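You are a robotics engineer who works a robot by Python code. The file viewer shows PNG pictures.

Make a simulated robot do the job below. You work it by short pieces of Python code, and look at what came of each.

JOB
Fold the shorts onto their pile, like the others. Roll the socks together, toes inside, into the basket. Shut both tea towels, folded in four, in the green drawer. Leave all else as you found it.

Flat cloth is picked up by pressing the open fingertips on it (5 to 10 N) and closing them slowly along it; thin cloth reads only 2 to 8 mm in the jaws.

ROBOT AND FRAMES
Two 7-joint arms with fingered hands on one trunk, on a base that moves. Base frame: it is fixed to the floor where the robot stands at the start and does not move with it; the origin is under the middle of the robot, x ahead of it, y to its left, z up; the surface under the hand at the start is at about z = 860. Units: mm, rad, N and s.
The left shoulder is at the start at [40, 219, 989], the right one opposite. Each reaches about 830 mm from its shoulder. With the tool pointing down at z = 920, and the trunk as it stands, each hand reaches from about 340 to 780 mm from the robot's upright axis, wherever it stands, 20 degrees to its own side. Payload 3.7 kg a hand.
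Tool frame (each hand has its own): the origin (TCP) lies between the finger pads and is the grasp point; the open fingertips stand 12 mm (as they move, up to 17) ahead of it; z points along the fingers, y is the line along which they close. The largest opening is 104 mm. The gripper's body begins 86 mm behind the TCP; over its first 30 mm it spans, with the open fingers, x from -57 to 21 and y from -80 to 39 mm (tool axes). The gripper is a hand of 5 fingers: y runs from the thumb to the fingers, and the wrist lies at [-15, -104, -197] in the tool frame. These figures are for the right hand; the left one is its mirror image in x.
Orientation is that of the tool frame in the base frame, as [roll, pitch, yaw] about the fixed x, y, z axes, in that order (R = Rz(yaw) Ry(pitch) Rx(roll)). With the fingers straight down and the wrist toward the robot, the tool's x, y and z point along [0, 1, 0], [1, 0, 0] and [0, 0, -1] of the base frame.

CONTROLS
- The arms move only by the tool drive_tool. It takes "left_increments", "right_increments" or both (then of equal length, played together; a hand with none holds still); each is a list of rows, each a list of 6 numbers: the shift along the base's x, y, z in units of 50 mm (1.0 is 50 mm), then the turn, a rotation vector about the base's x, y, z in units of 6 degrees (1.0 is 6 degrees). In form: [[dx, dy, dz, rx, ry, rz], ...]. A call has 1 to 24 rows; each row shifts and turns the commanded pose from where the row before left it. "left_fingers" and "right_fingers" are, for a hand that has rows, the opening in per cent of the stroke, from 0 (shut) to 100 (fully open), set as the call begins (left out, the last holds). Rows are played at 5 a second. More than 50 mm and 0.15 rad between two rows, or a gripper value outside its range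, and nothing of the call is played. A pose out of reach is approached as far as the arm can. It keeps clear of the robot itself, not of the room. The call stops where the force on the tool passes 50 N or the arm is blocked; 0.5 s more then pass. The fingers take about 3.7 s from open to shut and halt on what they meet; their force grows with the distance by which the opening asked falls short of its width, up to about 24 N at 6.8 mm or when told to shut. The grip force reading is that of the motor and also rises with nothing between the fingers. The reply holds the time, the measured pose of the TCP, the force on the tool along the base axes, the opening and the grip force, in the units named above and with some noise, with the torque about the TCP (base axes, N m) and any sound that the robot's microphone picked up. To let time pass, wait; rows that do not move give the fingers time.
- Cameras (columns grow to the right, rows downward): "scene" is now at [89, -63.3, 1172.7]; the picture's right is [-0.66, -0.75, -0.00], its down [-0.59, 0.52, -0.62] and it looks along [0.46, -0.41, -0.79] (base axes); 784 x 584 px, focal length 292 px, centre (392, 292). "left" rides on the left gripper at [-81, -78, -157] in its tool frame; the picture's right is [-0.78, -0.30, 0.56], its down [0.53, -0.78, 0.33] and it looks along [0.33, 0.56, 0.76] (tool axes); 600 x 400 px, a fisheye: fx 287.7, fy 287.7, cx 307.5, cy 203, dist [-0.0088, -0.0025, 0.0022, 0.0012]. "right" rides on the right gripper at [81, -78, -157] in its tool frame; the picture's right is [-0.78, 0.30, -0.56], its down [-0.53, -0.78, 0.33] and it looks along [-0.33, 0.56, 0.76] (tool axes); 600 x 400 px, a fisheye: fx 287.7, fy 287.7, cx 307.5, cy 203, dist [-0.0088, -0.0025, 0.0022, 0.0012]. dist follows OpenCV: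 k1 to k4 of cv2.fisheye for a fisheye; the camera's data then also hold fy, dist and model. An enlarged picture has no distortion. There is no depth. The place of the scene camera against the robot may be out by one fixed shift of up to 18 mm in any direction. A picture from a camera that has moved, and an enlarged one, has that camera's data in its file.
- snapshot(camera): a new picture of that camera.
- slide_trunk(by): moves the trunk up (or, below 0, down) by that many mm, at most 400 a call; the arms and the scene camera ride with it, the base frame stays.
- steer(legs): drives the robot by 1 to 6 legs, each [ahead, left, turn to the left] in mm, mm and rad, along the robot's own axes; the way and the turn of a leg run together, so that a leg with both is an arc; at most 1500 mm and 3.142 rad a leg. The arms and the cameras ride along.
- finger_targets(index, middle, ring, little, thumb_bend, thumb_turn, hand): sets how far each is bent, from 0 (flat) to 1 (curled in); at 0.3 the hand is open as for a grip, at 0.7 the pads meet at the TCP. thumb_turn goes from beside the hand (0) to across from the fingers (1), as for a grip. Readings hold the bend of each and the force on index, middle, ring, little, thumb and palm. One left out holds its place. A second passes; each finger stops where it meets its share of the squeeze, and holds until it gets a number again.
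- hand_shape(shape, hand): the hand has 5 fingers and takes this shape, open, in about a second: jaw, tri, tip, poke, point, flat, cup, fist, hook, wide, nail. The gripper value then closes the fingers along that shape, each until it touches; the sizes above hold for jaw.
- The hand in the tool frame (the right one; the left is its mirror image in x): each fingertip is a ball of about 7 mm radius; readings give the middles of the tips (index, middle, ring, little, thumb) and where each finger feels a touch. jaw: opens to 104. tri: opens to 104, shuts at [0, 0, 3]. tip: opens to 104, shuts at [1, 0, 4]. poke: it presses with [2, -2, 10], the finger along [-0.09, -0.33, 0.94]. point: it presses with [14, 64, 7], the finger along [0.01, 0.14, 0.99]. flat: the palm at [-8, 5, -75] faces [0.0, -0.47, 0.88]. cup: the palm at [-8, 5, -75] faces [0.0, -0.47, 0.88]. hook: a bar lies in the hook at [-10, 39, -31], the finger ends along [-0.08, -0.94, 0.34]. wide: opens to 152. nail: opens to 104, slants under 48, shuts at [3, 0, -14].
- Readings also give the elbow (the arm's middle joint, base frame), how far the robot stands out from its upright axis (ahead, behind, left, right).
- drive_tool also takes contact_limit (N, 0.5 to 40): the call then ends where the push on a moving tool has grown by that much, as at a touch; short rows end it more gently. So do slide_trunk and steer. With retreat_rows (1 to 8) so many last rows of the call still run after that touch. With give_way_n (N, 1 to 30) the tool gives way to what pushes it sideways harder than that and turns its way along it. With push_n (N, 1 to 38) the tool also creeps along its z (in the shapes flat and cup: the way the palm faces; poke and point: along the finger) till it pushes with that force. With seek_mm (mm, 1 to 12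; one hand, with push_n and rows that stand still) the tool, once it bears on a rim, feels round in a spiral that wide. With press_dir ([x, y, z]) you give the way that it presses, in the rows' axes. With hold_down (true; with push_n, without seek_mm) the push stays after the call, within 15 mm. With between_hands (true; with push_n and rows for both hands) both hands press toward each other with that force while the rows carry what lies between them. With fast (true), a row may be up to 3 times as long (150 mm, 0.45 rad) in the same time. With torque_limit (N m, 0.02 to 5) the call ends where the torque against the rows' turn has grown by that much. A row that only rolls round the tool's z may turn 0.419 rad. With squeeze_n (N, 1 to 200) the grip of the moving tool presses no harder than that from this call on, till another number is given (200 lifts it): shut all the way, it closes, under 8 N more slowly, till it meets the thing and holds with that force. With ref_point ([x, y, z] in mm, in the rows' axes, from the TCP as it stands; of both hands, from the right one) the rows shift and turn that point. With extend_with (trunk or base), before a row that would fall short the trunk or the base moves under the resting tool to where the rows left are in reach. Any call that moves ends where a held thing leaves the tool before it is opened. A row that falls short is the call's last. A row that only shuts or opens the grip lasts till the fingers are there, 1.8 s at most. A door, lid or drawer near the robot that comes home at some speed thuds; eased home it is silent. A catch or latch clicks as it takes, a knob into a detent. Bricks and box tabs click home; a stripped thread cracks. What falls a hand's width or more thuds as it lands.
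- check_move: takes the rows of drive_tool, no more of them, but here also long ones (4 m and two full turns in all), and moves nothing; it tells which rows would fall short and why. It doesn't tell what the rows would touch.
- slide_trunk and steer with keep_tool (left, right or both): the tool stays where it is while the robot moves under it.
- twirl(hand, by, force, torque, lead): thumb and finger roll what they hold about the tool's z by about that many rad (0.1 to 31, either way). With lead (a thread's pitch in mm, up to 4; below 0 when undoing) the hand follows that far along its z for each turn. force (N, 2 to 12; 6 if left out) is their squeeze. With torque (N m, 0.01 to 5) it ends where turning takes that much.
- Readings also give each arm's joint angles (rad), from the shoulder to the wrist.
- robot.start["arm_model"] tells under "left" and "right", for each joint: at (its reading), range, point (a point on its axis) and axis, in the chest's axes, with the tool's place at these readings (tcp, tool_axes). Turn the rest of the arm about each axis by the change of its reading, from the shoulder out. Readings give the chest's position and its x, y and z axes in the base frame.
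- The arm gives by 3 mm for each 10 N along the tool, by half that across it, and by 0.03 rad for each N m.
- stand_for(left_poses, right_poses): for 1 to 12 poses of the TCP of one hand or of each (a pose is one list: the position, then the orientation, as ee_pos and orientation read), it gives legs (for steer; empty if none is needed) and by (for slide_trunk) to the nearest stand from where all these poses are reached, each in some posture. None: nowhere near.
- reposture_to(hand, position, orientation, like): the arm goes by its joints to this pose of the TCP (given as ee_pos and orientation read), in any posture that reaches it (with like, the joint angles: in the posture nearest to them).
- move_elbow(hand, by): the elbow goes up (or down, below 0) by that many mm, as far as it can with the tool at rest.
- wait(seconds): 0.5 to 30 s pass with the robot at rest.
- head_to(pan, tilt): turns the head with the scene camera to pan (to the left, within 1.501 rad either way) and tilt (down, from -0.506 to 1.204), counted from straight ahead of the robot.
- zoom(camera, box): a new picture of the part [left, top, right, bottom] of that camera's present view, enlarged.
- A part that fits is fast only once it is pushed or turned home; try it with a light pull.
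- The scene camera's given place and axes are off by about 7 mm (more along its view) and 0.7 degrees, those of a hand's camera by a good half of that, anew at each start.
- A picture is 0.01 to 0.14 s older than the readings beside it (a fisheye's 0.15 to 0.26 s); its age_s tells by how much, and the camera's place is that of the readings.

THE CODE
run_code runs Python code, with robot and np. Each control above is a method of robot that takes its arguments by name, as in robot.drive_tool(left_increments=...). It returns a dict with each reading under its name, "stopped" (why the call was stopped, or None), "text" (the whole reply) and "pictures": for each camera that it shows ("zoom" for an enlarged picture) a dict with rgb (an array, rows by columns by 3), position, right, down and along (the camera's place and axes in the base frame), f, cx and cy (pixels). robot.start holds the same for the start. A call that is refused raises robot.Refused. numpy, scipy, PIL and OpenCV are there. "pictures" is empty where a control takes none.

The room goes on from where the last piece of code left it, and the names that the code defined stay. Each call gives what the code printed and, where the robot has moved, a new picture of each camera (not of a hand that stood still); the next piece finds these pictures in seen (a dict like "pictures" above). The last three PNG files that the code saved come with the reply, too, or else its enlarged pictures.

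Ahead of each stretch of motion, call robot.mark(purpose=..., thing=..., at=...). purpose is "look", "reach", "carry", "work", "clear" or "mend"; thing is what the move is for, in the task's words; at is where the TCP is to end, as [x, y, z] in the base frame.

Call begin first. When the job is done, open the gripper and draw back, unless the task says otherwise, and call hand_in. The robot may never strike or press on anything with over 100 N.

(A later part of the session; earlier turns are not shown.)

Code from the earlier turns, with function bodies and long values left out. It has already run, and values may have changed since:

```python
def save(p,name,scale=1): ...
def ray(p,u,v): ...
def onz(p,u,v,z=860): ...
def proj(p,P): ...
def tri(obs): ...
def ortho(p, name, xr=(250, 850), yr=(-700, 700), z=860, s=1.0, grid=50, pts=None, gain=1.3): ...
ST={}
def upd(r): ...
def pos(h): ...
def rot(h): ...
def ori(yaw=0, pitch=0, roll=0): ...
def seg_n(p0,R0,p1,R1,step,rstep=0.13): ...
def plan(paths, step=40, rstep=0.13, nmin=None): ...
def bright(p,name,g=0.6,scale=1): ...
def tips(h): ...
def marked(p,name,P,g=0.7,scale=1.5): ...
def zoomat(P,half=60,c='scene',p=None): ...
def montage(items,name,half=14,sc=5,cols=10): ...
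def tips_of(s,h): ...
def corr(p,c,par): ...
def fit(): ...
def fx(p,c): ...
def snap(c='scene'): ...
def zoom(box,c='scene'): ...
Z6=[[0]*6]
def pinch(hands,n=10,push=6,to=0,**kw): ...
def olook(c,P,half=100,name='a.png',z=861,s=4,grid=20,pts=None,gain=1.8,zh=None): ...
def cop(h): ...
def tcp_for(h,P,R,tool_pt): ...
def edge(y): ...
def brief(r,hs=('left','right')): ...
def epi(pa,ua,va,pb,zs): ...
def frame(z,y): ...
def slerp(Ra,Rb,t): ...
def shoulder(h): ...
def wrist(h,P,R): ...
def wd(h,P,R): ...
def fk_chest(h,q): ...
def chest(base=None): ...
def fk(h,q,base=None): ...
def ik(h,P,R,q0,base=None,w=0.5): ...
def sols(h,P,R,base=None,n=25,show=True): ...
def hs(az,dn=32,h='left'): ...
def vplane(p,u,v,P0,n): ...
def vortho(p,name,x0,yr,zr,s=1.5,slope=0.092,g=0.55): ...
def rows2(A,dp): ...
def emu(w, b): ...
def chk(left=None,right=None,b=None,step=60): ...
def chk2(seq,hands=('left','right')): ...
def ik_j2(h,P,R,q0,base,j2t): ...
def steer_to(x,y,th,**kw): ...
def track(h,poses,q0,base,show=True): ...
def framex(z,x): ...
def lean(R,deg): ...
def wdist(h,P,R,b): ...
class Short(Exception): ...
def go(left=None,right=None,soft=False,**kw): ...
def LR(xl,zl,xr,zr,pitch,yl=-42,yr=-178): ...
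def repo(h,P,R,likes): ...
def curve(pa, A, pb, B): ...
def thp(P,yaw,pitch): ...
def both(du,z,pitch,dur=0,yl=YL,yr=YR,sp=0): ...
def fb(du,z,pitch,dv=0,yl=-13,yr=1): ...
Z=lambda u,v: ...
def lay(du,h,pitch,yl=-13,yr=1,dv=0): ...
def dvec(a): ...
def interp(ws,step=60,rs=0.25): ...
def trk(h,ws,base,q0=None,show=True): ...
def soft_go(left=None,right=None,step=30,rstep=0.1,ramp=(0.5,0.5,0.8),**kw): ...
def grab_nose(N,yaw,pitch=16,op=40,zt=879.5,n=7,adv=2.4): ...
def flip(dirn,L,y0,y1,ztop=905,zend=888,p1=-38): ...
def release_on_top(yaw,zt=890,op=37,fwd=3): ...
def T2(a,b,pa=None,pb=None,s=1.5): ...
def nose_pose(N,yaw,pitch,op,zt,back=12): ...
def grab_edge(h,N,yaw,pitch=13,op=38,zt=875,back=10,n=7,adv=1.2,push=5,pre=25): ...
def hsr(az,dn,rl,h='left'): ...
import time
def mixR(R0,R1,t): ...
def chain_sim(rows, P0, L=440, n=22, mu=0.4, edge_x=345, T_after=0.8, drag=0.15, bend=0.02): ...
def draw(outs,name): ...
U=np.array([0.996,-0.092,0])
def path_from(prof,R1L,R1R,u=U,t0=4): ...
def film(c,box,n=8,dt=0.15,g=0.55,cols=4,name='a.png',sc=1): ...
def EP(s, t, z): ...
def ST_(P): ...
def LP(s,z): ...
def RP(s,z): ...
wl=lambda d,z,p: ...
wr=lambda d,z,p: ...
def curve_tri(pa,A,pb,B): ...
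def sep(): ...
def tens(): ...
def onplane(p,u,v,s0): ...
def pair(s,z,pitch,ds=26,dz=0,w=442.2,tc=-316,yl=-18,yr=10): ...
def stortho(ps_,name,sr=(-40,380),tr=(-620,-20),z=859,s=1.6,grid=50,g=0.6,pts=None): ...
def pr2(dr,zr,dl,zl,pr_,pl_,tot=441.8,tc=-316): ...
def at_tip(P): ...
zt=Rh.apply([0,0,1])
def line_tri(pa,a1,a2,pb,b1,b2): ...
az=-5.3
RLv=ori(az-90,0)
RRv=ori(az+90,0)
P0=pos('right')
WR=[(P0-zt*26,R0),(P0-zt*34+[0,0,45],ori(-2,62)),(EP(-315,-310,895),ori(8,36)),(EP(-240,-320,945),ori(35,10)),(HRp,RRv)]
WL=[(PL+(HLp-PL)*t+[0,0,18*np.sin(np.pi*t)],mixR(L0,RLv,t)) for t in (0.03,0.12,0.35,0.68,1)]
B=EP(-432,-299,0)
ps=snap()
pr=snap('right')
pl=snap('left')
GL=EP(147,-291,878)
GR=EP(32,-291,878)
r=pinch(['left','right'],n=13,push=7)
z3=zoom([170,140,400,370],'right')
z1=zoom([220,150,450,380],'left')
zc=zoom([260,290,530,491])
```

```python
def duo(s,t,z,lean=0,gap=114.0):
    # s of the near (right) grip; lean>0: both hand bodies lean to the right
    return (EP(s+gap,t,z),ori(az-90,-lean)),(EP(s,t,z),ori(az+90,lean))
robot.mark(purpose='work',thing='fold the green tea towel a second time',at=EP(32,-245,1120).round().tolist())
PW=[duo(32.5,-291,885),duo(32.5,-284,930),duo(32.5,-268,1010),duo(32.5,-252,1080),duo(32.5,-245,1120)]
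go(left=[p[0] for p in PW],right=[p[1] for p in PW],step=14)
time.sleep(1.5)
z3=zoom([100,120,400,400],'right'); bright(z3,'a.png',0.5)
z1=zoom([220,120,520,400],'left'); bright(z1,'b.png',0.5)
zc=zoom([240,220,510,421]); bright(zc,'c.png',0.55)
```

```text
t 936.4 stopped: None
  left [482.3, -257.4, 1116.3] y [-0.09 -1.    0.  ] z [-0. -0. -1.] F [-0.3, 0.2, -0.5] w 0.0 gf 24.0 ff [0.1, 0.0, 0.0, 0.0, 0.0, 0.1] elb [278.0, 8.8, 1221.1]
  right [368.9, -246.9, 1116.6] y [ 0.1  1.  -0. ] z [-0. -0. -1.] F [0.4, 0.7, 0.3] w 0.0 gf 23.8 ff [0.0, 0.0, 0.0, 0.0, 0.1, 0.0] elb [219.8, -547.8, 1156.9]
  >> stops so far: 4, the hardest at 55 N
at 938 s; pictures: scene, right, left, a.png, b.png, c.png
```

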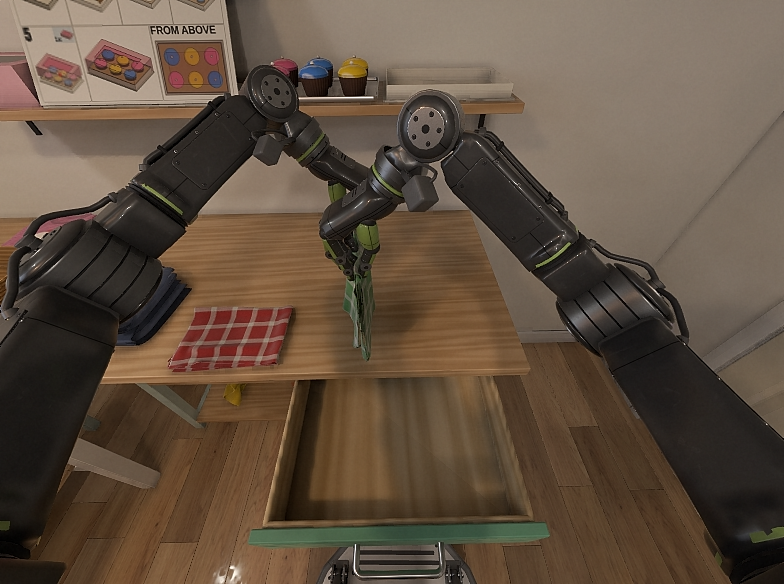

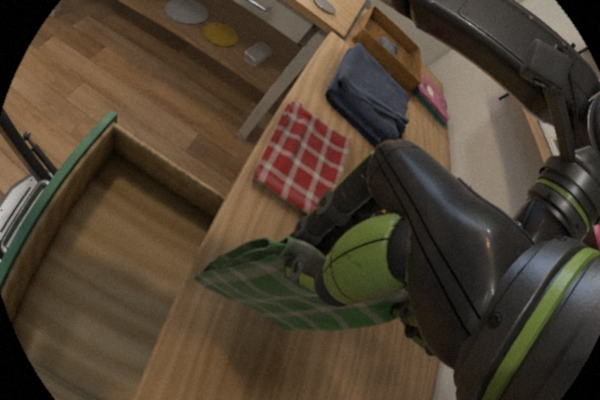

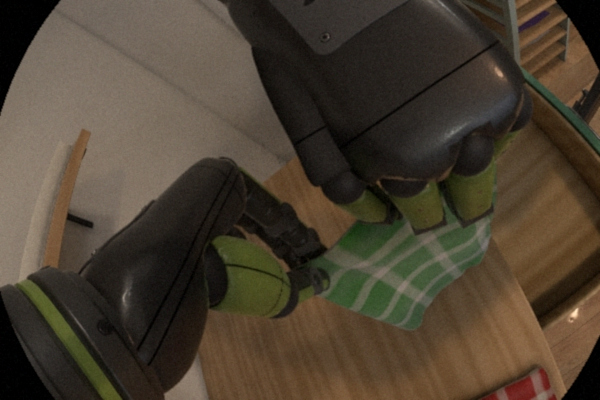

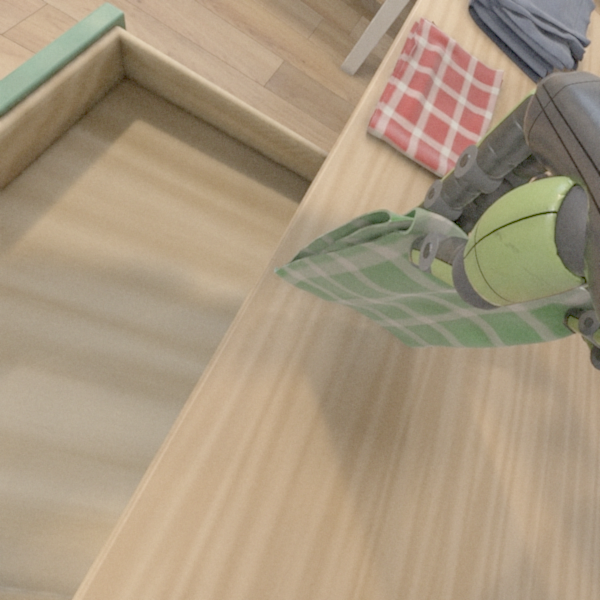

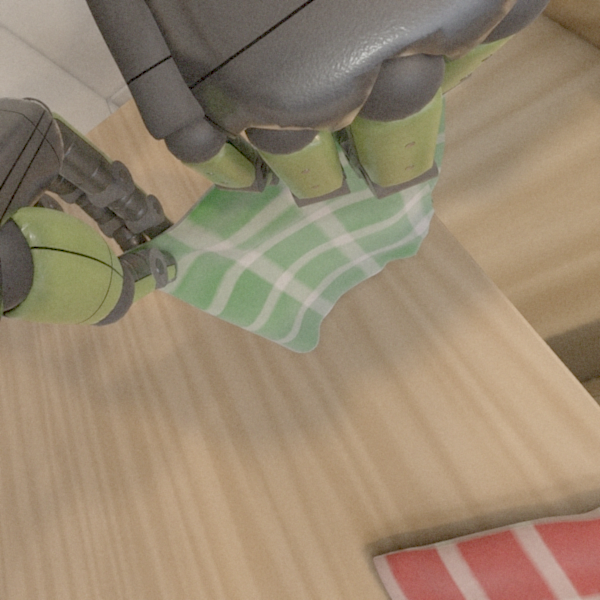

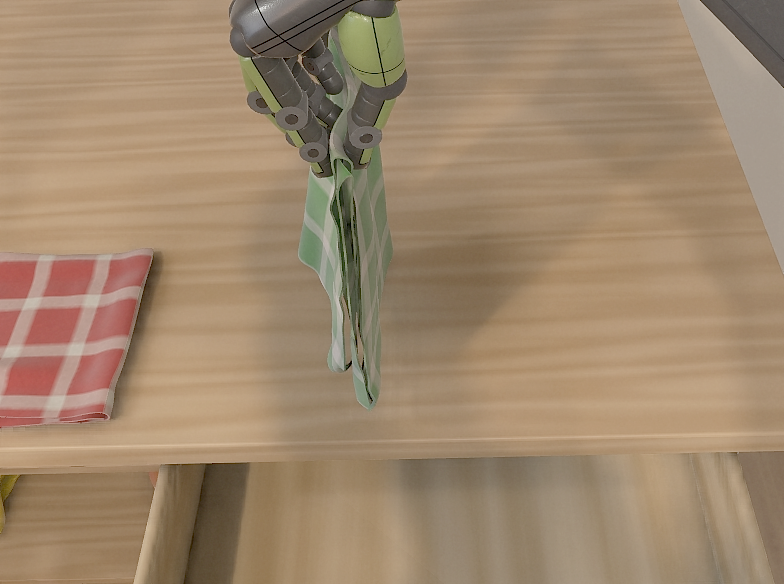

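```python
for n,o in [('near right',[(zc,370,408),(z3,275,270)]),('near left',[(zc,335,371),(z1,417,255)]),('far left',[(zc,300,258),(z1,310,351)]),('far right',[(zc,393,252),(z3,415,346)])]:
    P_,e=tri(o); print(n,ST_(P_),e)
print(ST_(pos('left')),ST_(pos('right')))
B=EP(-610,-265,0); bb=(B[0],B[1],-0.11,1217)
sN=-188
PW=[duo(-146,-211,1116),duo(sN,-150,1040),duo(sN,-135,985),duo(sN,-160,945,3),duo(sN,-230,875,8),duo(sN,-310,800,16),duo(sN,-362,760,22)]
trk('left',[p[0] for p in PW],bb); trk('right',[p[1] for p in PW],bb)
```

```text
near right [   5.4 -252.5  902.8] [0.3 0.3]
near left [  40.7 -223.5  894.7] [1.6 1.6]
far left [ 152.3 -188.9  892.5] [0.3 0.3]
far right [ 173.4 -260.6  874.8] [2.9 2.9]
[ 145.5 -245.1 1116.3] [  31.6 -245.1 1116.6]
l [ 309. -207. 1116.] [ 1.59  0.33 -1.21  0.95  1.88 -1.49 -0.91] err 0 marg 0.52 elb [ 105.   60. 1229.]
l [ 272. -143. 1040.] [ 1.41  0.61 -1.22  1.31  1.87 -1.37 -0.9 ] err 0 marg 0.59 elb [  76.  145. 1180.]
l [ 274. -128.  985.] [ 1.29  0.64 -1.2   1.31  1.82 -1.32 -0.98] err 0 marg 0.69 elb [  67.  152. 1150.]
l [ 272. -153.  945.] [ 1.24  0.56 -1.23  1.28  1.73 -1.27 -0.94] err 0 marg 0.73 elb [  73.  130. 1133.]
l [ 265. -222.  875.] [ 1.17  0.34 -1.29  1.14  1.55 -1.2  -0.88] err 0 marg 0.74 elb [  83.   62. 1102.]
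l [ 258. -302.  800.] [ 1.12 -0.04 -1.35  0.69  1.4  -1.14 -0.91] err 0 marg 0.36 elb [  73.  -57. 1084.]
l [ 253. -354.  760.] [ 1.12 -0.4  -1.48  0.14  1.48 -1.02 -1.08] err 21 marg 0.0 elb [  32. -162. 1096.]
r [ 195. -197. 1116.] [ 1.52  0.27 -1.18  1.45  1.74 -1.34 -0.42] err 0 marg 0.66 elb [  45. -529. 1211.]
r [ 159. -132. 1040.] [ 1.45  0.19 -1.36  1.56  1.61 -1.13 -0.26] err 0 marg 0.59 elb [  51. -503. 1185.]
r [ 160. -117.  985.] [ 1.34  0.15 -1.39  1.52  1.51 -1.07 -0.29] err 0 marg 0.55 elb [  48. -490. 1150.]
r [ 158. -142.  945.] [ 1.2   0.24 -1.36  1.57  1.45 -1.02 -0.37] err 0 marg 0.65 elb [  29. -518. 1110.]
r [ 152. -212.  875.] [ 0.93  0.44 -1.22  1.62  1.45 -0.97 -0.66] err 0 marg 0.75 elb [ -30. -572. 1048.]
r [ 144. -291.  800.] [ 0.6   0.55 -0.94  1.48  1.63 -1.   -1.18] err 0 marg 0.92 elb [-105. -597.  995.]
r [ 139. -343.  760.] [ 0.44  0.52 -0.69  1.29  1.73 -1.14 -1.52] err 0 marg 0.86 elb [-138. -588.  970.]
at 938 s; pictures: none, as the robot has not moved
```

```python
sN=-192
def laypath(sN,z0=732,t0=-125):
    return [duo(sN,t0,z0+253),duo(sN,t0-25,z0+213,2),duo(sN,t0-95,z0+143,7),duo(sN,t0-175,z0+68,15),duo(sN,t0-218,z0+34,20),duo(sN,t0-238,z0+26,22)]
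for s_,t_,h_ in [(-560,-310,-0.11),(-545,-325,-0.11),(-560,-320,-0.2)]:
    B=EP(s_,t_,0); bb=(B[0],B[1],h_,1217); print(s_,t_,h_)
    PW=[duo(32+s_+432,-245+t_+299,1116),duo(sN,-170,1060)]+laypath(sN)+[duo(sN,-395,775,22)]
    trk('left',[p[0] for p in PW],bb); trk('right',[p[1] for p in PW],bb)
```

```text
-560 -310 -0.11
l [ 354. -257. 1116.] [ 1.59  0.33 -1.21  0.95  1.88 -1.49 -0.91] err 0 marg 0.52 elb [ 151.   10. 1229.]
l [ 267. -162. 1060.] [ 1.42  0.8  -1.22  1.59  1.92 -1.35 -0.79] err 0 marg 0.58 elb [  93.  146. 1188.]
l [ 271. -117.  985.] [ 1.23  0.88 -1.18  1.57  1.87 -1.3  -0.96] err 0 marg 0.68 elb [  68.  168. 1151.]
l [ 269. -142.  945.] [ 1.17  0.81 -1.2   1.57  1.77 -1.25 -0.92] err 0 marg 0.76 elb [  76.  151. 1132.]
l [ 262. -212.  875.] [ 1.09  0.6  -1.28  1.49  1.54 -1.17 -0.79] err 0 marg 0.81 elb [  99.   93. 1096.]
l [ 255. -292.  800.] [ 1.04  0.28 -1.37  1.23  1.32 -1.14 -0.69] err 0 marg 0.68 elb [ 113.   -2. 1064.]
l [ 251. -334.  766.] [ 1.02  0.07 -1.41  1.    1.24 -1.14 -0.68] err 0 marg 0.48 elb [ 109.  -68. 1055.]
l [ 249. -354.  758.] [ 1.02 -0.03 -1.42  0.87  1.21 -1.14 -0.69] err 0 marg 0.38 elb [ 105.  -99. 1055.]
l [ 246. -386.  775.] [ 1.06 -0.12 -1.43  0.8   1.23 -1.15 -0.67] err 0 marg 0.28 elb [ 104. -128. 1067.]
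r [ 241. -246. 1116.] [ 1.52  0.27 -1.18  1.45  1.74 -1.34 -0.42] err 0 marg 0.66 elb [  91. -578. 1211.]
r [ 153. -152. 1060.] [ 1.53  0.15 -1.39  1.71  1.58 -1.1  -0.04] err 0 marg 0.55 elb [ 101. -541. 1208.]
r [ 157. -107.  985.] [ 1.37  0.02 -1.46  1.58  1.41 -1.03 -0.06] err 0 marg 0.42 elb [ 101. -498. 1157.]
r [ 155. -132.  945.] [ 1.24  0.12 -1.45  1.65  1.32 -0.99 -0.11] err 0 marg 0.52 elb [  86. -527. 1116.]
r [ 149. -201.  875.] [ 0.95  0.35 -1.34  1.75  1.25 -0.92 -0.36] err 0 marg 0.64 elb [  27. -596. 1044.]
r [ 141. -281.  800.] [ 0.6   0.54 -1.1   1.68  1.45 -0.84 -0.91] err 0 marg 0.77 elb [ -61. -643.  992.]
r [ 137. -324.  766.] [ 0.41  0.56 -0.89  1.57  1.61 -0.91 -1.26] err 0 marg 0.95 elb [-106. -646.  970.]
r [ 135. -344.  758.] [ 0.34  0.55 -0.77  1.52  1.65 -0.99 -1.38] err 0 marg 0.95 elb [-123. -643.  961.]
r [ 132. -376.  775.] [ 0.31  0.61 -0.69  1.57  1.68 -1.05 -1.39] err 0 marg 0.94 elb [-135. -659.  969.]
-545 -325 -0.11
l [ 368. -273. 1116.] [ 1.59  0.33 -1.21  0.95  1.88 -1.49 -0.91] err 0 marg 0.52 elb [ 164.   -6. 1229.]
l [ 267. -162. 1060.] [ 1.41  0.86 -1.22  1.66  1.94 -1.35 -0.78] err 0 marg 0.58 elb [  93.  146. 1188.]
l [ 271. -117.  985.] [ 1.21  0.95 -1.17  1.63  1.89 -1.3  -0.97] err 0 marg 0.69 elb [  67.  167. 1153.]
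l [ 269. -142.  945.] [ 1.14  0.88 -1.19  1.63  1.78 -1.24 -0.93] err 0 marg 0.77 elb [  76.  151. 1134.]
l [ 262. -212.  875.] [ 1.07  0.66 -1.27  1.57  1.54 -1.16 -0.78] err 0 marg 0.81 elb [ 102.   96. 1097.]
l [ 255. -292.  800.] [ 1.02  0.35 -1.37  1.34  1.3  -1.14 -0.65] err 0 marg 0.75 elb [ 121.    3. 1062.]
l [ 251. -334.  766.] [ 1.    0.15 -1.42  1.13  1.21 -1.14 -0.62] err 0 marg 0.55 elb [ 121.  -59. 1050.]
l [ 249. -354.  758.] [ 1.    0.06 -1.43  1.03  1.18 -1.15 -0.62] err 0 marg 0.46 elb [ 119.  -88. 1049.]
l [ 246. -386.  775.] [ 1.04 -0.02 -1.44  0.97  1.2  -1.17 -0.59] err 0 marg 0.38 elb [ 121. -116. 1060.]
r [ 254. -262. 1116.] [ 1.52  0.27 -1.18  1.45  1.74 -1.34 -0.42] err 0 marg 0.66 elb [ 104. -595. 1211.]
r [ 153. -152. 1060.] [ 1.54  0.11 -1.41  1.72  1.55 -1.08  0.02] err 0 marg 0.51 elb [ 117. -544. 1212.]
r [ 157. -107.  985.] [ 1.38 -0.02 -1.48  1.58  1.38 -1.02 -0.  ] err 0 marg 0.38 elb [ 115. -501. 1160.]
r [ 155. -132.  945.] [ 1.24  0.08 -1.47  1.66  1.28 -0.99 -0.05] err 0 marg 0.48 elb [ 102. -531. 1117.]
r [ 149. -201.  875.] [ 0.94  0.32 -1.37  1.77  1.19 -0.92 -0.29] err 0 marg 0.61 elb [  44. -603. 1042.]
r [ 141. -281.  800.] [ 0.6   0.53 -1.15  1.72  1.38 -0.81 -0.83] err 0 marg 0.74 elb [ -47. -656.  990.]
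r [ 137. -324.  766.] [ 0.41  0.57 -0.94  1.62  1.58 -0.86 -1.21] err 0 marg 0.9 elb [ -95. -662.  969.]
r [ 135. -344.  758.] [ 0.32  0.56 -0.82  1.58  1.62 -0.93 -1.33] err 0 marg 0.94 elb [-114. -660.  960.]
r [ 132. -376.  775.] [ 0.29  0.62 -0.73  1.63  1.65 -1.   -1.34] err 0 marg 0.88 elb [-127. -676.  968.]
-560 -320 -0.2
l [ 353. -267. 1116.] [ 1.57  0.5  -1.21  1.1   1.89 -1.47 -0.84] err 0 marg 0.54 elb [ 165.   16. 1223.]
l [ 267. -162. 1060.] [ 1.39  0.96 -1.19  1.68  1.94 -1.34 -0.77] err 0 marg 0.59 elb [  96.  148. 1189.]
l [ 271. -117.  985.] [ 1.17  1.05 -1.13  1.65  1.9  -1.28 -0.96] err 0 marg 0.7 elb [  69.  170. 1156.]
l [ 269. -142.  945.] [ 1.1   0.97 -1.14  1.65  1.79 -1.23 -0.92] err 0 marg 0.78 elb [  78.  154. 1136.]
l [ 262. -212.  875.] [ 1.04  0.75 -1.23  1.59  1.54 -1.15 -0.77] err 0 marg 0.83 elb [ 106.   98. 1099.]
l [ 255. -292.  800.] [ 1.01  0.44 -1.34  1.36  1.3  -1.13 -0.63] err 0 marg 0.84 elb [ 126.    6. 1063.]
l [ 251. -334.  766.] [ 1.    0.24 -1.38  1.15  1.21 -1.14 -0.6 ] err 0 marg 0.64 elb [ 126.  -56. 1050.]
l [ 249. -354.  758.] [ 1.    0.15 -1.4   1.05  1.19 -1.15 -0.6 ] err 0 marg 0.55 elb [ 124.  -85. 1049.]
l [ 246. -386.  775.] [ 1.04  0.06 -1.41  0.99  1.2  -1.16 -0.57] err 0 marg 0.47 elb [ 127. -113. 1060.]
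r [ 240. -256. 1116.] [ 1.54  0.15 -1.2   1.35  1.76 -1.34 -0.49] err 0 marg 0.55 elb [  73. -579. 1216.]
r [ 153. -152. 1060.] [ 1.55  0.02 -1.42  1.6   1.62 -1.08 -0.12] err 0 marg 0.42 elb [  83. -537. 1214.]
r [ 157. -107.  985.] [ 1.39 -0.12 -1.49  1.46  1.46 -1.01 -0.14] err 0 marg 0.29 elb [  82. -494. 1162.]
r [ 155. -132.  945.] [ 1.25 -0.02 -1.48  1.53  1.37 -0.98 -0.19] err 0 marg 0.38 elb [  69. -523. 1121.]
r [ 149. -201.  875.] [ 0.98  0.22 -1.38  1.65  1.29 -0.93 -0.42] err 0 marg 0.51 elb [  16. -590. 1047.]
r [ 141. -281.  800.] [ 0.66  0.42 -1.16  1.59  1.45 -0.88 -0.94] err 0 marg 0.74 elb [ -69. -636.  988.]
r [ 137. -324.  766.] [ 0.5   0.46 -0.97  1.49  1.6  -0.94 -1.27] err 0 marg 0.86 elb [-110. -640.  967.]
r [ 135. -344.  758.] [ 0.43  0.46 -0.87  1.44  1.64 -1.01 -1.38] err 0 marg 0.86 elb [-126. -639.  959.]
r [ 132. -376.  775.] [ 0.42  0.52 -0.81  1.5   1.67 -1.07 -1.38] err 0 marg 0.93 elb [-137. -657.  966.]
at 938 s; pictures: none, as the robot has not moved
```

```python
robot.mark(purpose='carry',thing='green tea towel into the drawer',at=EP(sN,-363,758).round().tolist())
B=EP(-555,-308,0); r=steer_to(B[0],B[1],-0.11); print(ST_(pos('left')),ST_(pos('right')))
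s1=ST_(pos('right'))
PW=[duo(s1[0]-12,s1[1]+6,1114),duo(sN+12,-215,1092),duo(sN,-165,1045),duo(sN,-147,1012)]
go(left=[p[0] for p in PW],right=[p[1] for p in PW],step=13)
time.sleep(2)
ps=snap(); pr=snap('right'); pl=snap('left')
stortho([ps],'a.png',sr=(-330,100),tr=(-600,-20),z=815,s=1.4,pts=[pos('left'),pos('right')])
z3=zoom([60,60,400,400],'right'); bright(z3,'b.png',0.5)
z1=zoom([220,100,520,400],'left'); bright(z1,'c.png',0.5)
```

```text
base [-221.9, -252.0, -0.112] None
[  25.4 -249.2 1116.9] [ -88.7 -249.3 1116.9]
t 944.0 stopped: None
  left [268.8, -138.6, 1011.7] y [-0.09 -1.    0.  ] z [-0. -0. -1.] F [-0.1, 0.2, -0.5] w 0.0 gf 24.2 ff [0.0, 0.0, 0.0, 0.0, 0.0, 0.1] elb [83.1, 161.1, 1149.0]
  right [156.9, -128.4, 1011.7] y [ 0.09  1.   -0.  ] z [-0. -0. -1.] F [0.1, 0.4, 0.1] w 0.0 gf 24.6 ff [0.0, 0.0, 0.0, 0.1, 0.0, 0.0] elb [85.9, -491.0, 1089.0]
  >> stops so far: 4, the hardest at 55 N
at 945 s; pictures: scene, right, left, a.png, b.png, c.png
```

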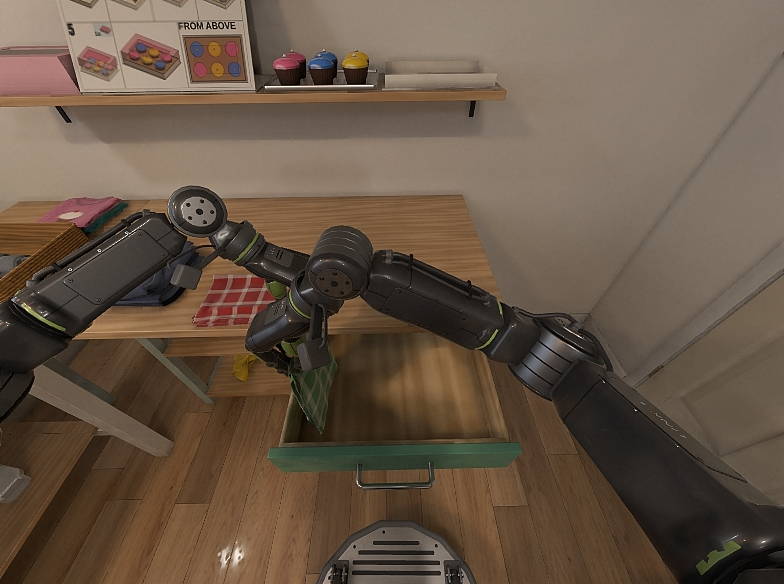

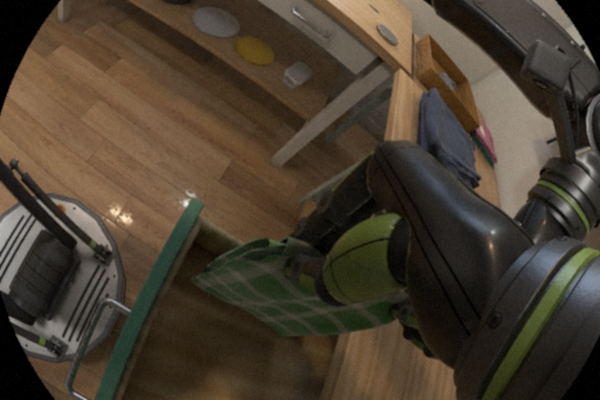

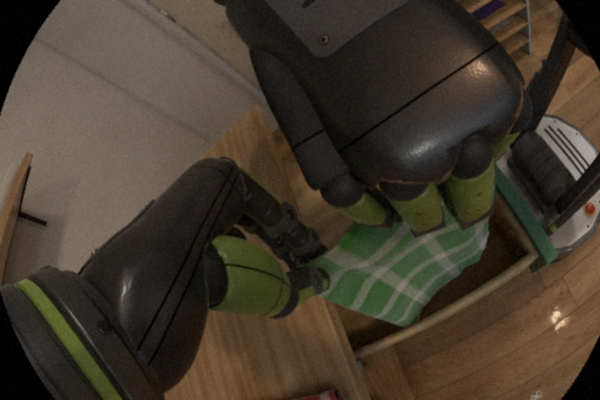

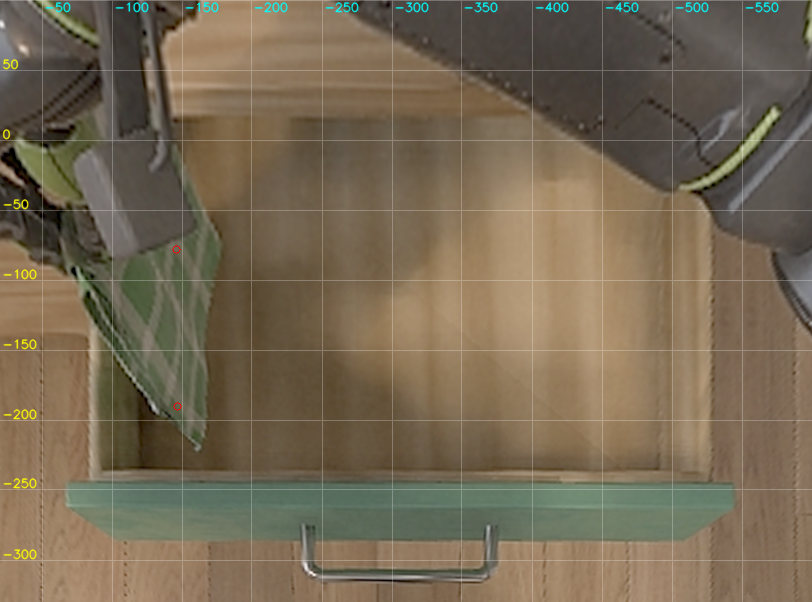

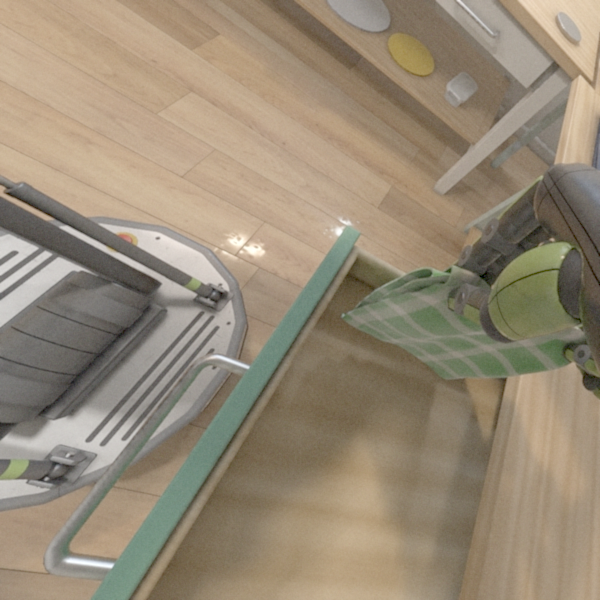

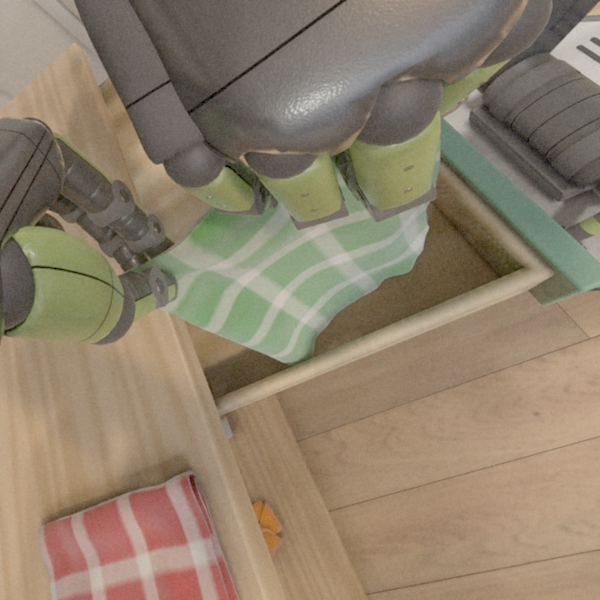

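```python
PW=[duo(sN,-150,988),duo(sN,-174,950,2),duo(sN,-240,880,7),duo(sN,-314,806,15)]
go(left=[p[0] for p in PW],right=[p[1] for p in PW],step=13)
ps=snap(); zc=zoom([250,300,530,508]); bright(zc,'a.png',0.5)
z3=zoom([100,40,400,340],'right'); bright(z3,'b.png',0.45)
z1=zoom([260,100,560,400],'left'); bright(z1,'c.png',0.45)
```

```text
t 950.6 stopped: None
  left [253.6, -305.7, 805.6] y [-0.09 -0.96 -0.26] z [ 0.03  0.26 -0.97] F [-1.6, -0.3, -0.9] w 0.0 gf 24.2 ff [0.1, 0.1, 0.0, 0.0, 0.0, 0.0] elb [126.0, -6.0, 1072.0]
  right [139.3, -295.4, 806.1] y [0.09 0.96 0.26] z [ 0.03  0.26 -0.96] F [2.1, 0.8, 0.6] w 0.0 gf 23.6 ff [0.0, 0.0, 0.1, 0.0, 0.0, 0.1] elb [-69.1, -656.0, 995.0]
  >> stops so far: 4, the hardest at 55 N
at 951 s; pictures: scene, right, left, a.png, b.png, c.png
```

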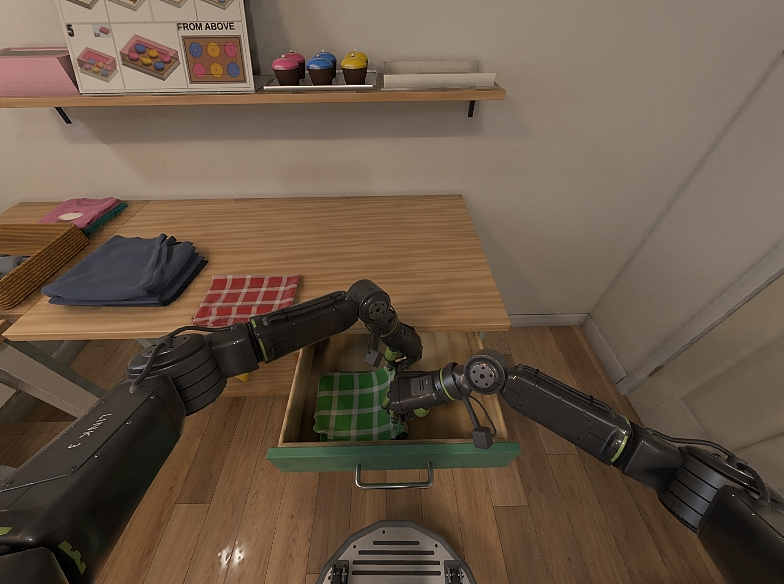

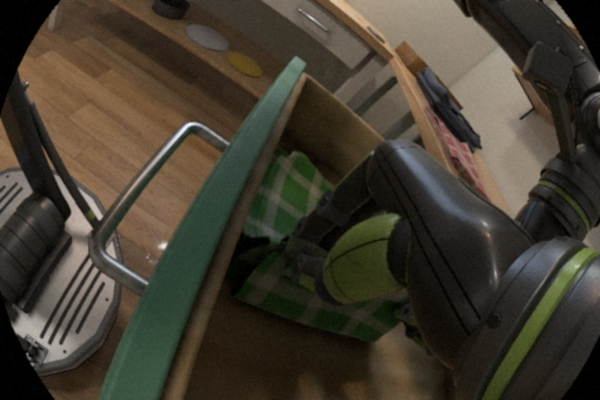

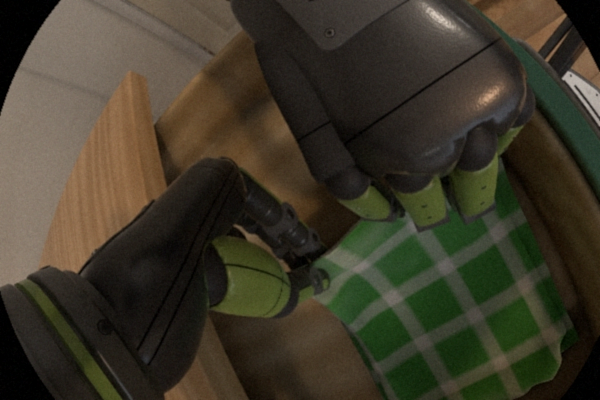

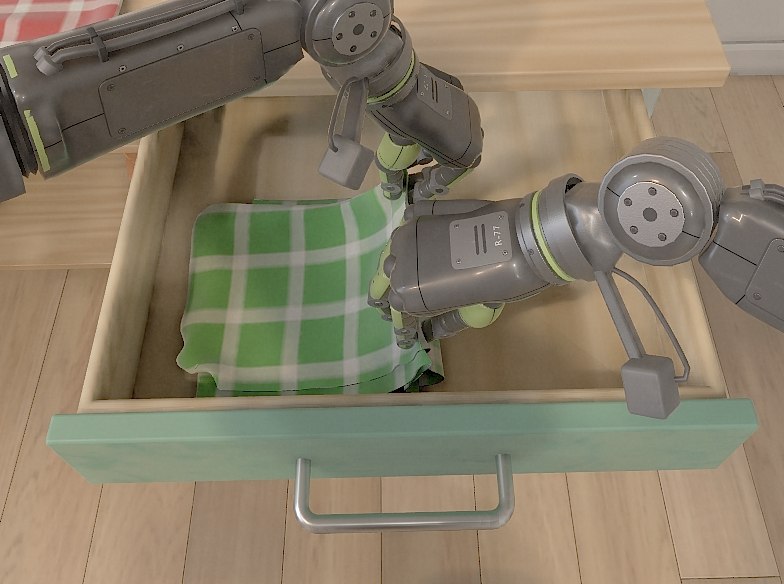

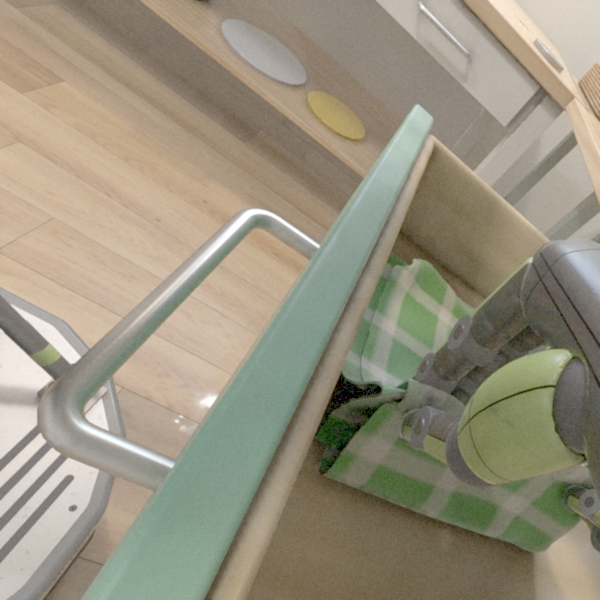

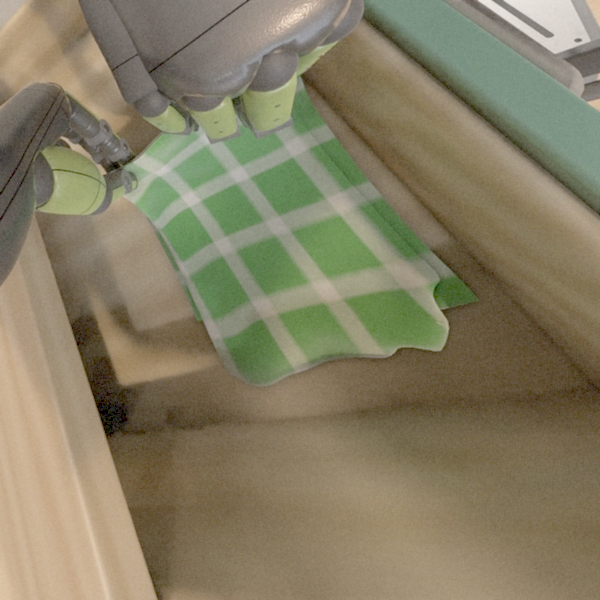

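```python
ims=[zoom([330,190,600,400],'left') for i in range(3)]; z1=dict(ims[0]); z1['rgb']=np.mean([q['rgb'] for q in ims],0).astype(np.uint8)
pl=snap('left')
stortho([ps,zc],'a.png',sr=(-260,-10),tr=(-400,-80),z=737,s=2.6,grid=20,g=0.45,pts=[pos('left'),pos('right')])
stortho([pl,z1],'b.png',sr=(-260,-10),tr=(-400,-80),z=737,s=2.6,grid=20,g=0.4,pts=[pos('left'),pos('right')])
z3=zoom([200,200,420,370],'right'); bright(z3,'c.png',0.4)
```

```text
at 951 s; pictures: a.png, b.png, c.png
```

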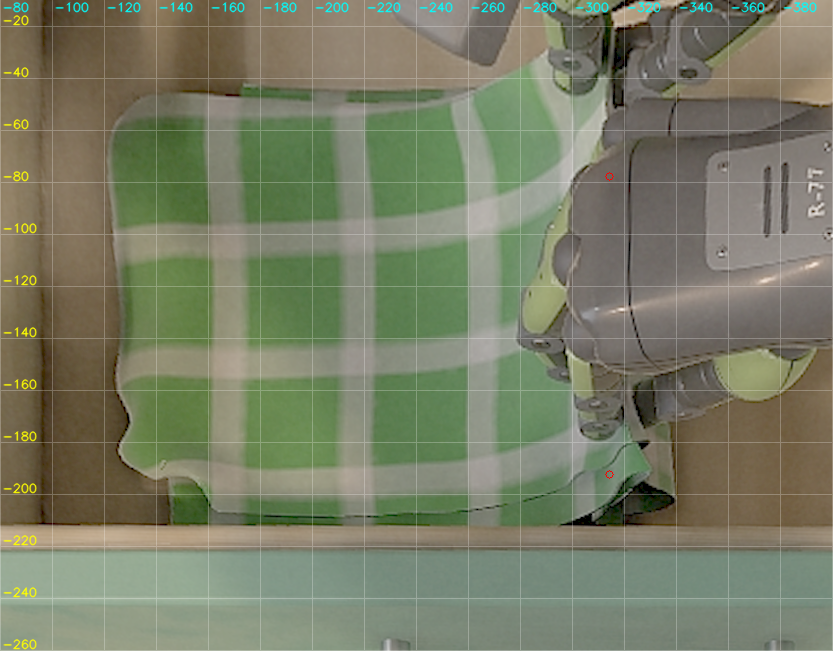

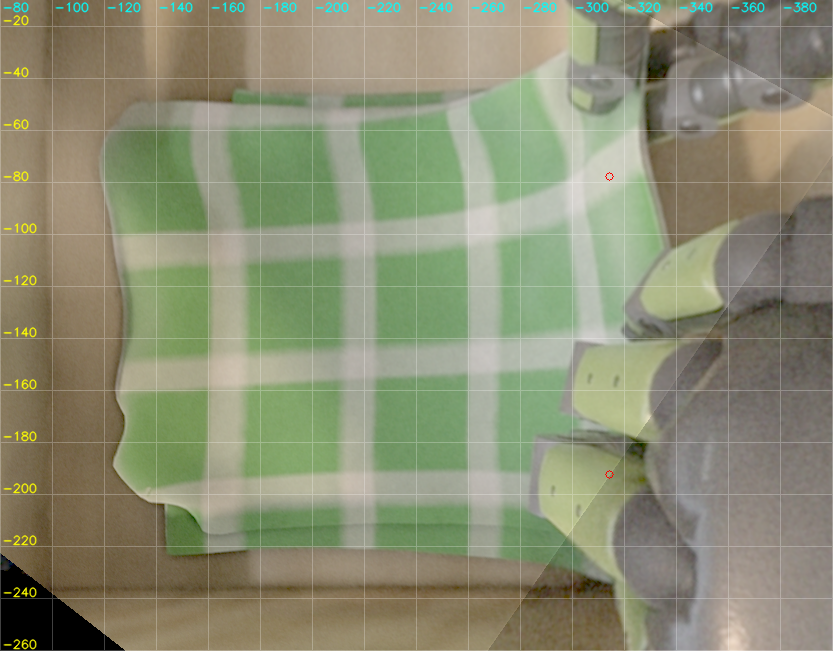

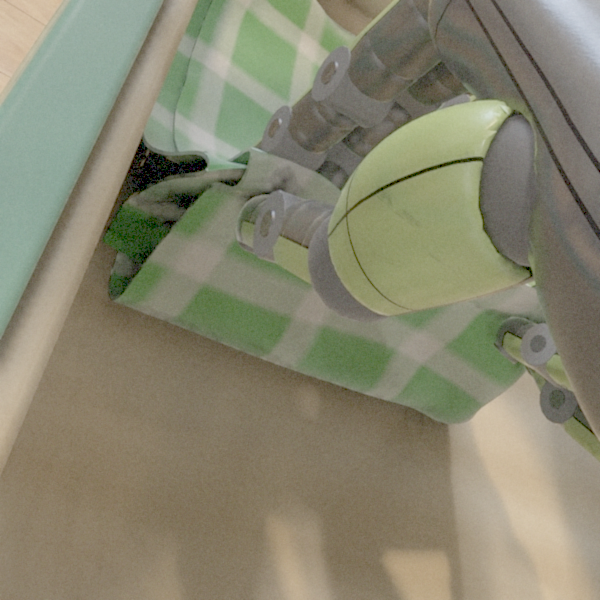

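```python
PW=[duo(sN+1,-335,810,16,gap=113),duo(sN+2,-360,806,17,gap=113)]
go(left=[p[0] for p in PW],right=[p[1] for p in PW],step=8)
def lookdr(tr=(-440,-100)):
    global ps,zc,pl,z1,z3
    ps=snap(); zc=zoom([270,310,530,504]); pl=snap('left')
    stortho([ps,zc],'a.png',sr=(-260,-10),tr=tr,z=738,s=2.4,grid=20,g=0.45,pts=[pos('left'),pos('right')])
    ims=[zoom([330,190,600,400],'left') for i in range(3)]; z1=dict(ims[0]); z1['rgb']=np.mean([q['rgb'] for q in ims],0).astype(np.uint8)
    stortho([pl,z1],'b.png',sr=(-260,-10),tr=tr,z=738,s=2.4,grid=20,g=0.4,pts=[pos('left'),pos('right')])
    z3=zoom([180,130,420,370],'right'); bright(z3,'c.png',0.4)
lookdr()
```

```text
t 952.6 stopped: None
  left [250.6, -351.9, 806.3] y [-0.09 -0.95 -0.29] z [ 0.03  0.29 -0.96] F [-0.8, 0.0, -1.1] w 0.0 gf 24.6 ff [0.0, 0.1, 0.0, 0.0, 0.0, 0.0] elb [128.9, -55.2, 1075.1]
  right [136.8, -341.4, 805.5] y [0.09 0.95 0.29] z [ 0.02  0.29 -0.96] F [1.4, 1.0, 0.3] w 0.0 gf 23.7 ff [0.0, 0.0, 0.0, 0.0, 0.1, 0.0] elb [-90.0, -681.0, 1005.0]
  >> stops so far: 4, the hardest at 55 N
at 953 s; pictures: scene, right, left, a.png, b.png, c.png
```

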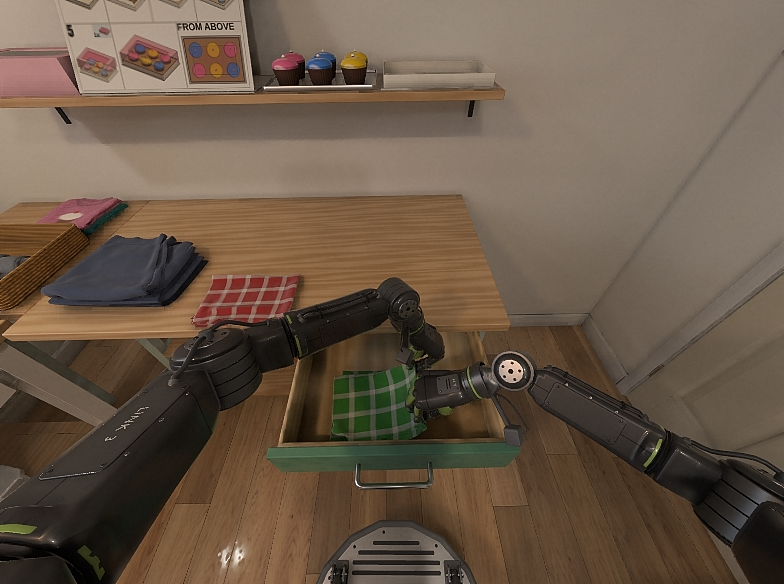

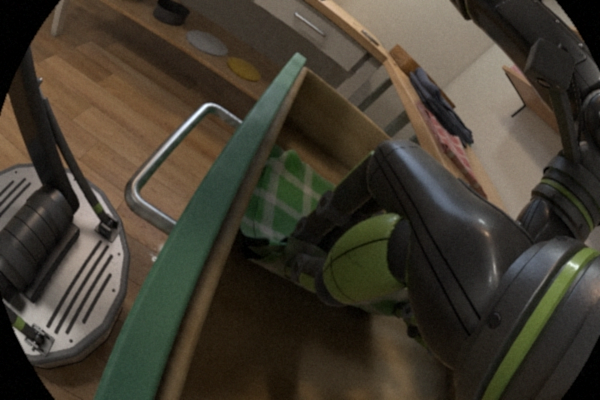

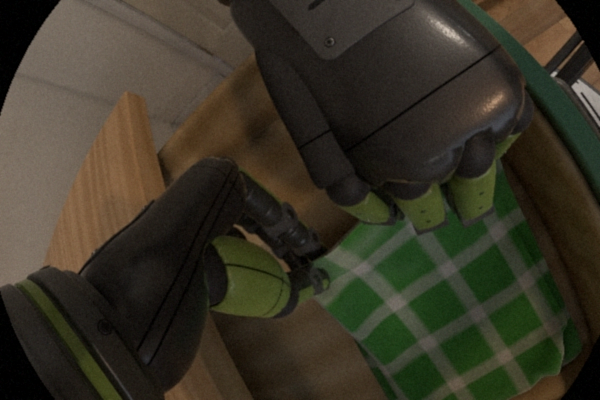

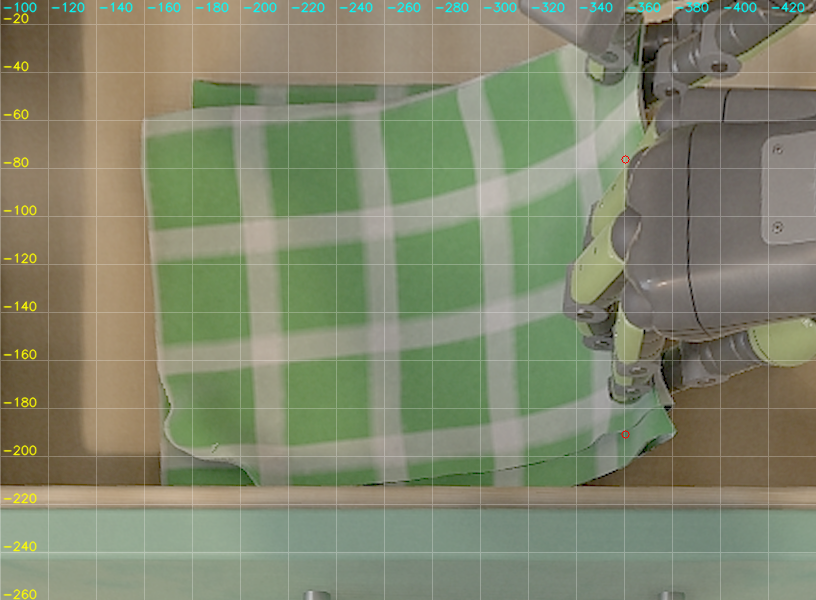

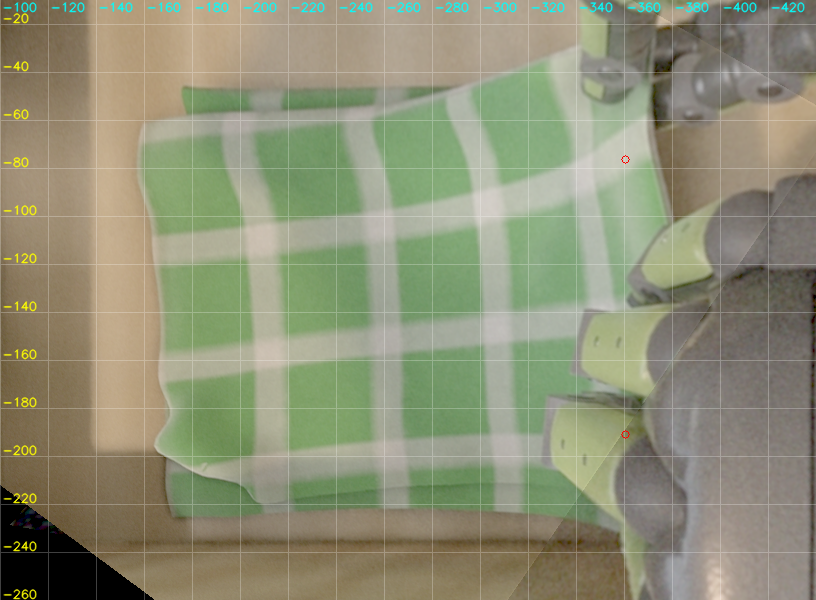

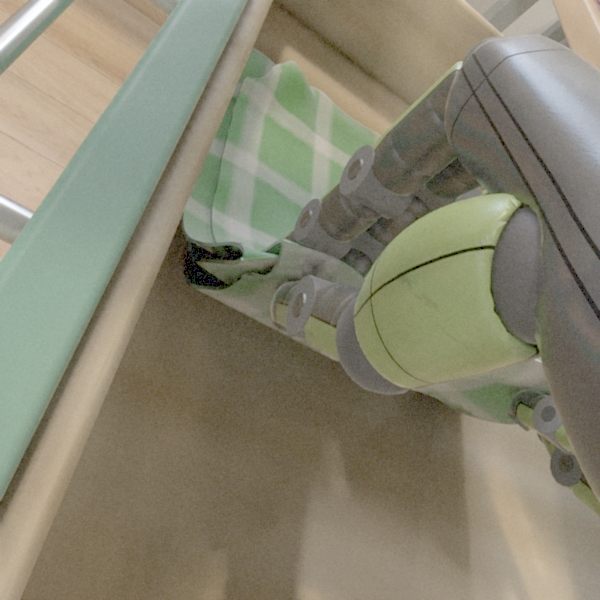

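```python
PW=[duo(sN+2,-380,786,17,gap=113),duo(sN+3,-395,762,17,gap=113)]
r=go(left=[p[0] for p in PW],right=[p[1] for p in PW],step=7,contact_limit=5)
lookdr((-460,-120))
```

```text
t 955.4 stopped: None
  left [248.0, -386.2, 761.5] y [-0.09 -0.95 -0.29] z [ 0.03  0.29 -0.96] F [0.1, -0.1, -0.7] w 0.0 gf 24.5 ff [0.0, 0.0, 0.1, 0.0, 0.1, 0.0] elb [112.0, -104.1, 1058.1]
  right [135.6, -375.7, 763.0] y [0.09 0.95 0.3 ] z [ 0.03  0.29 -0.96] F [0.1, 0.8, 0.2] w 0.0 gf 24.4 ff [0.0, 0.1, 0.0, 0.0, 0.0, 0.0] elb [-107.9, -682.1, 997.9]
  >> stops so far: 4, the hardest at 55 N
at 956 s; pictures: scene, right, left, a.png, b.png, c.png
```

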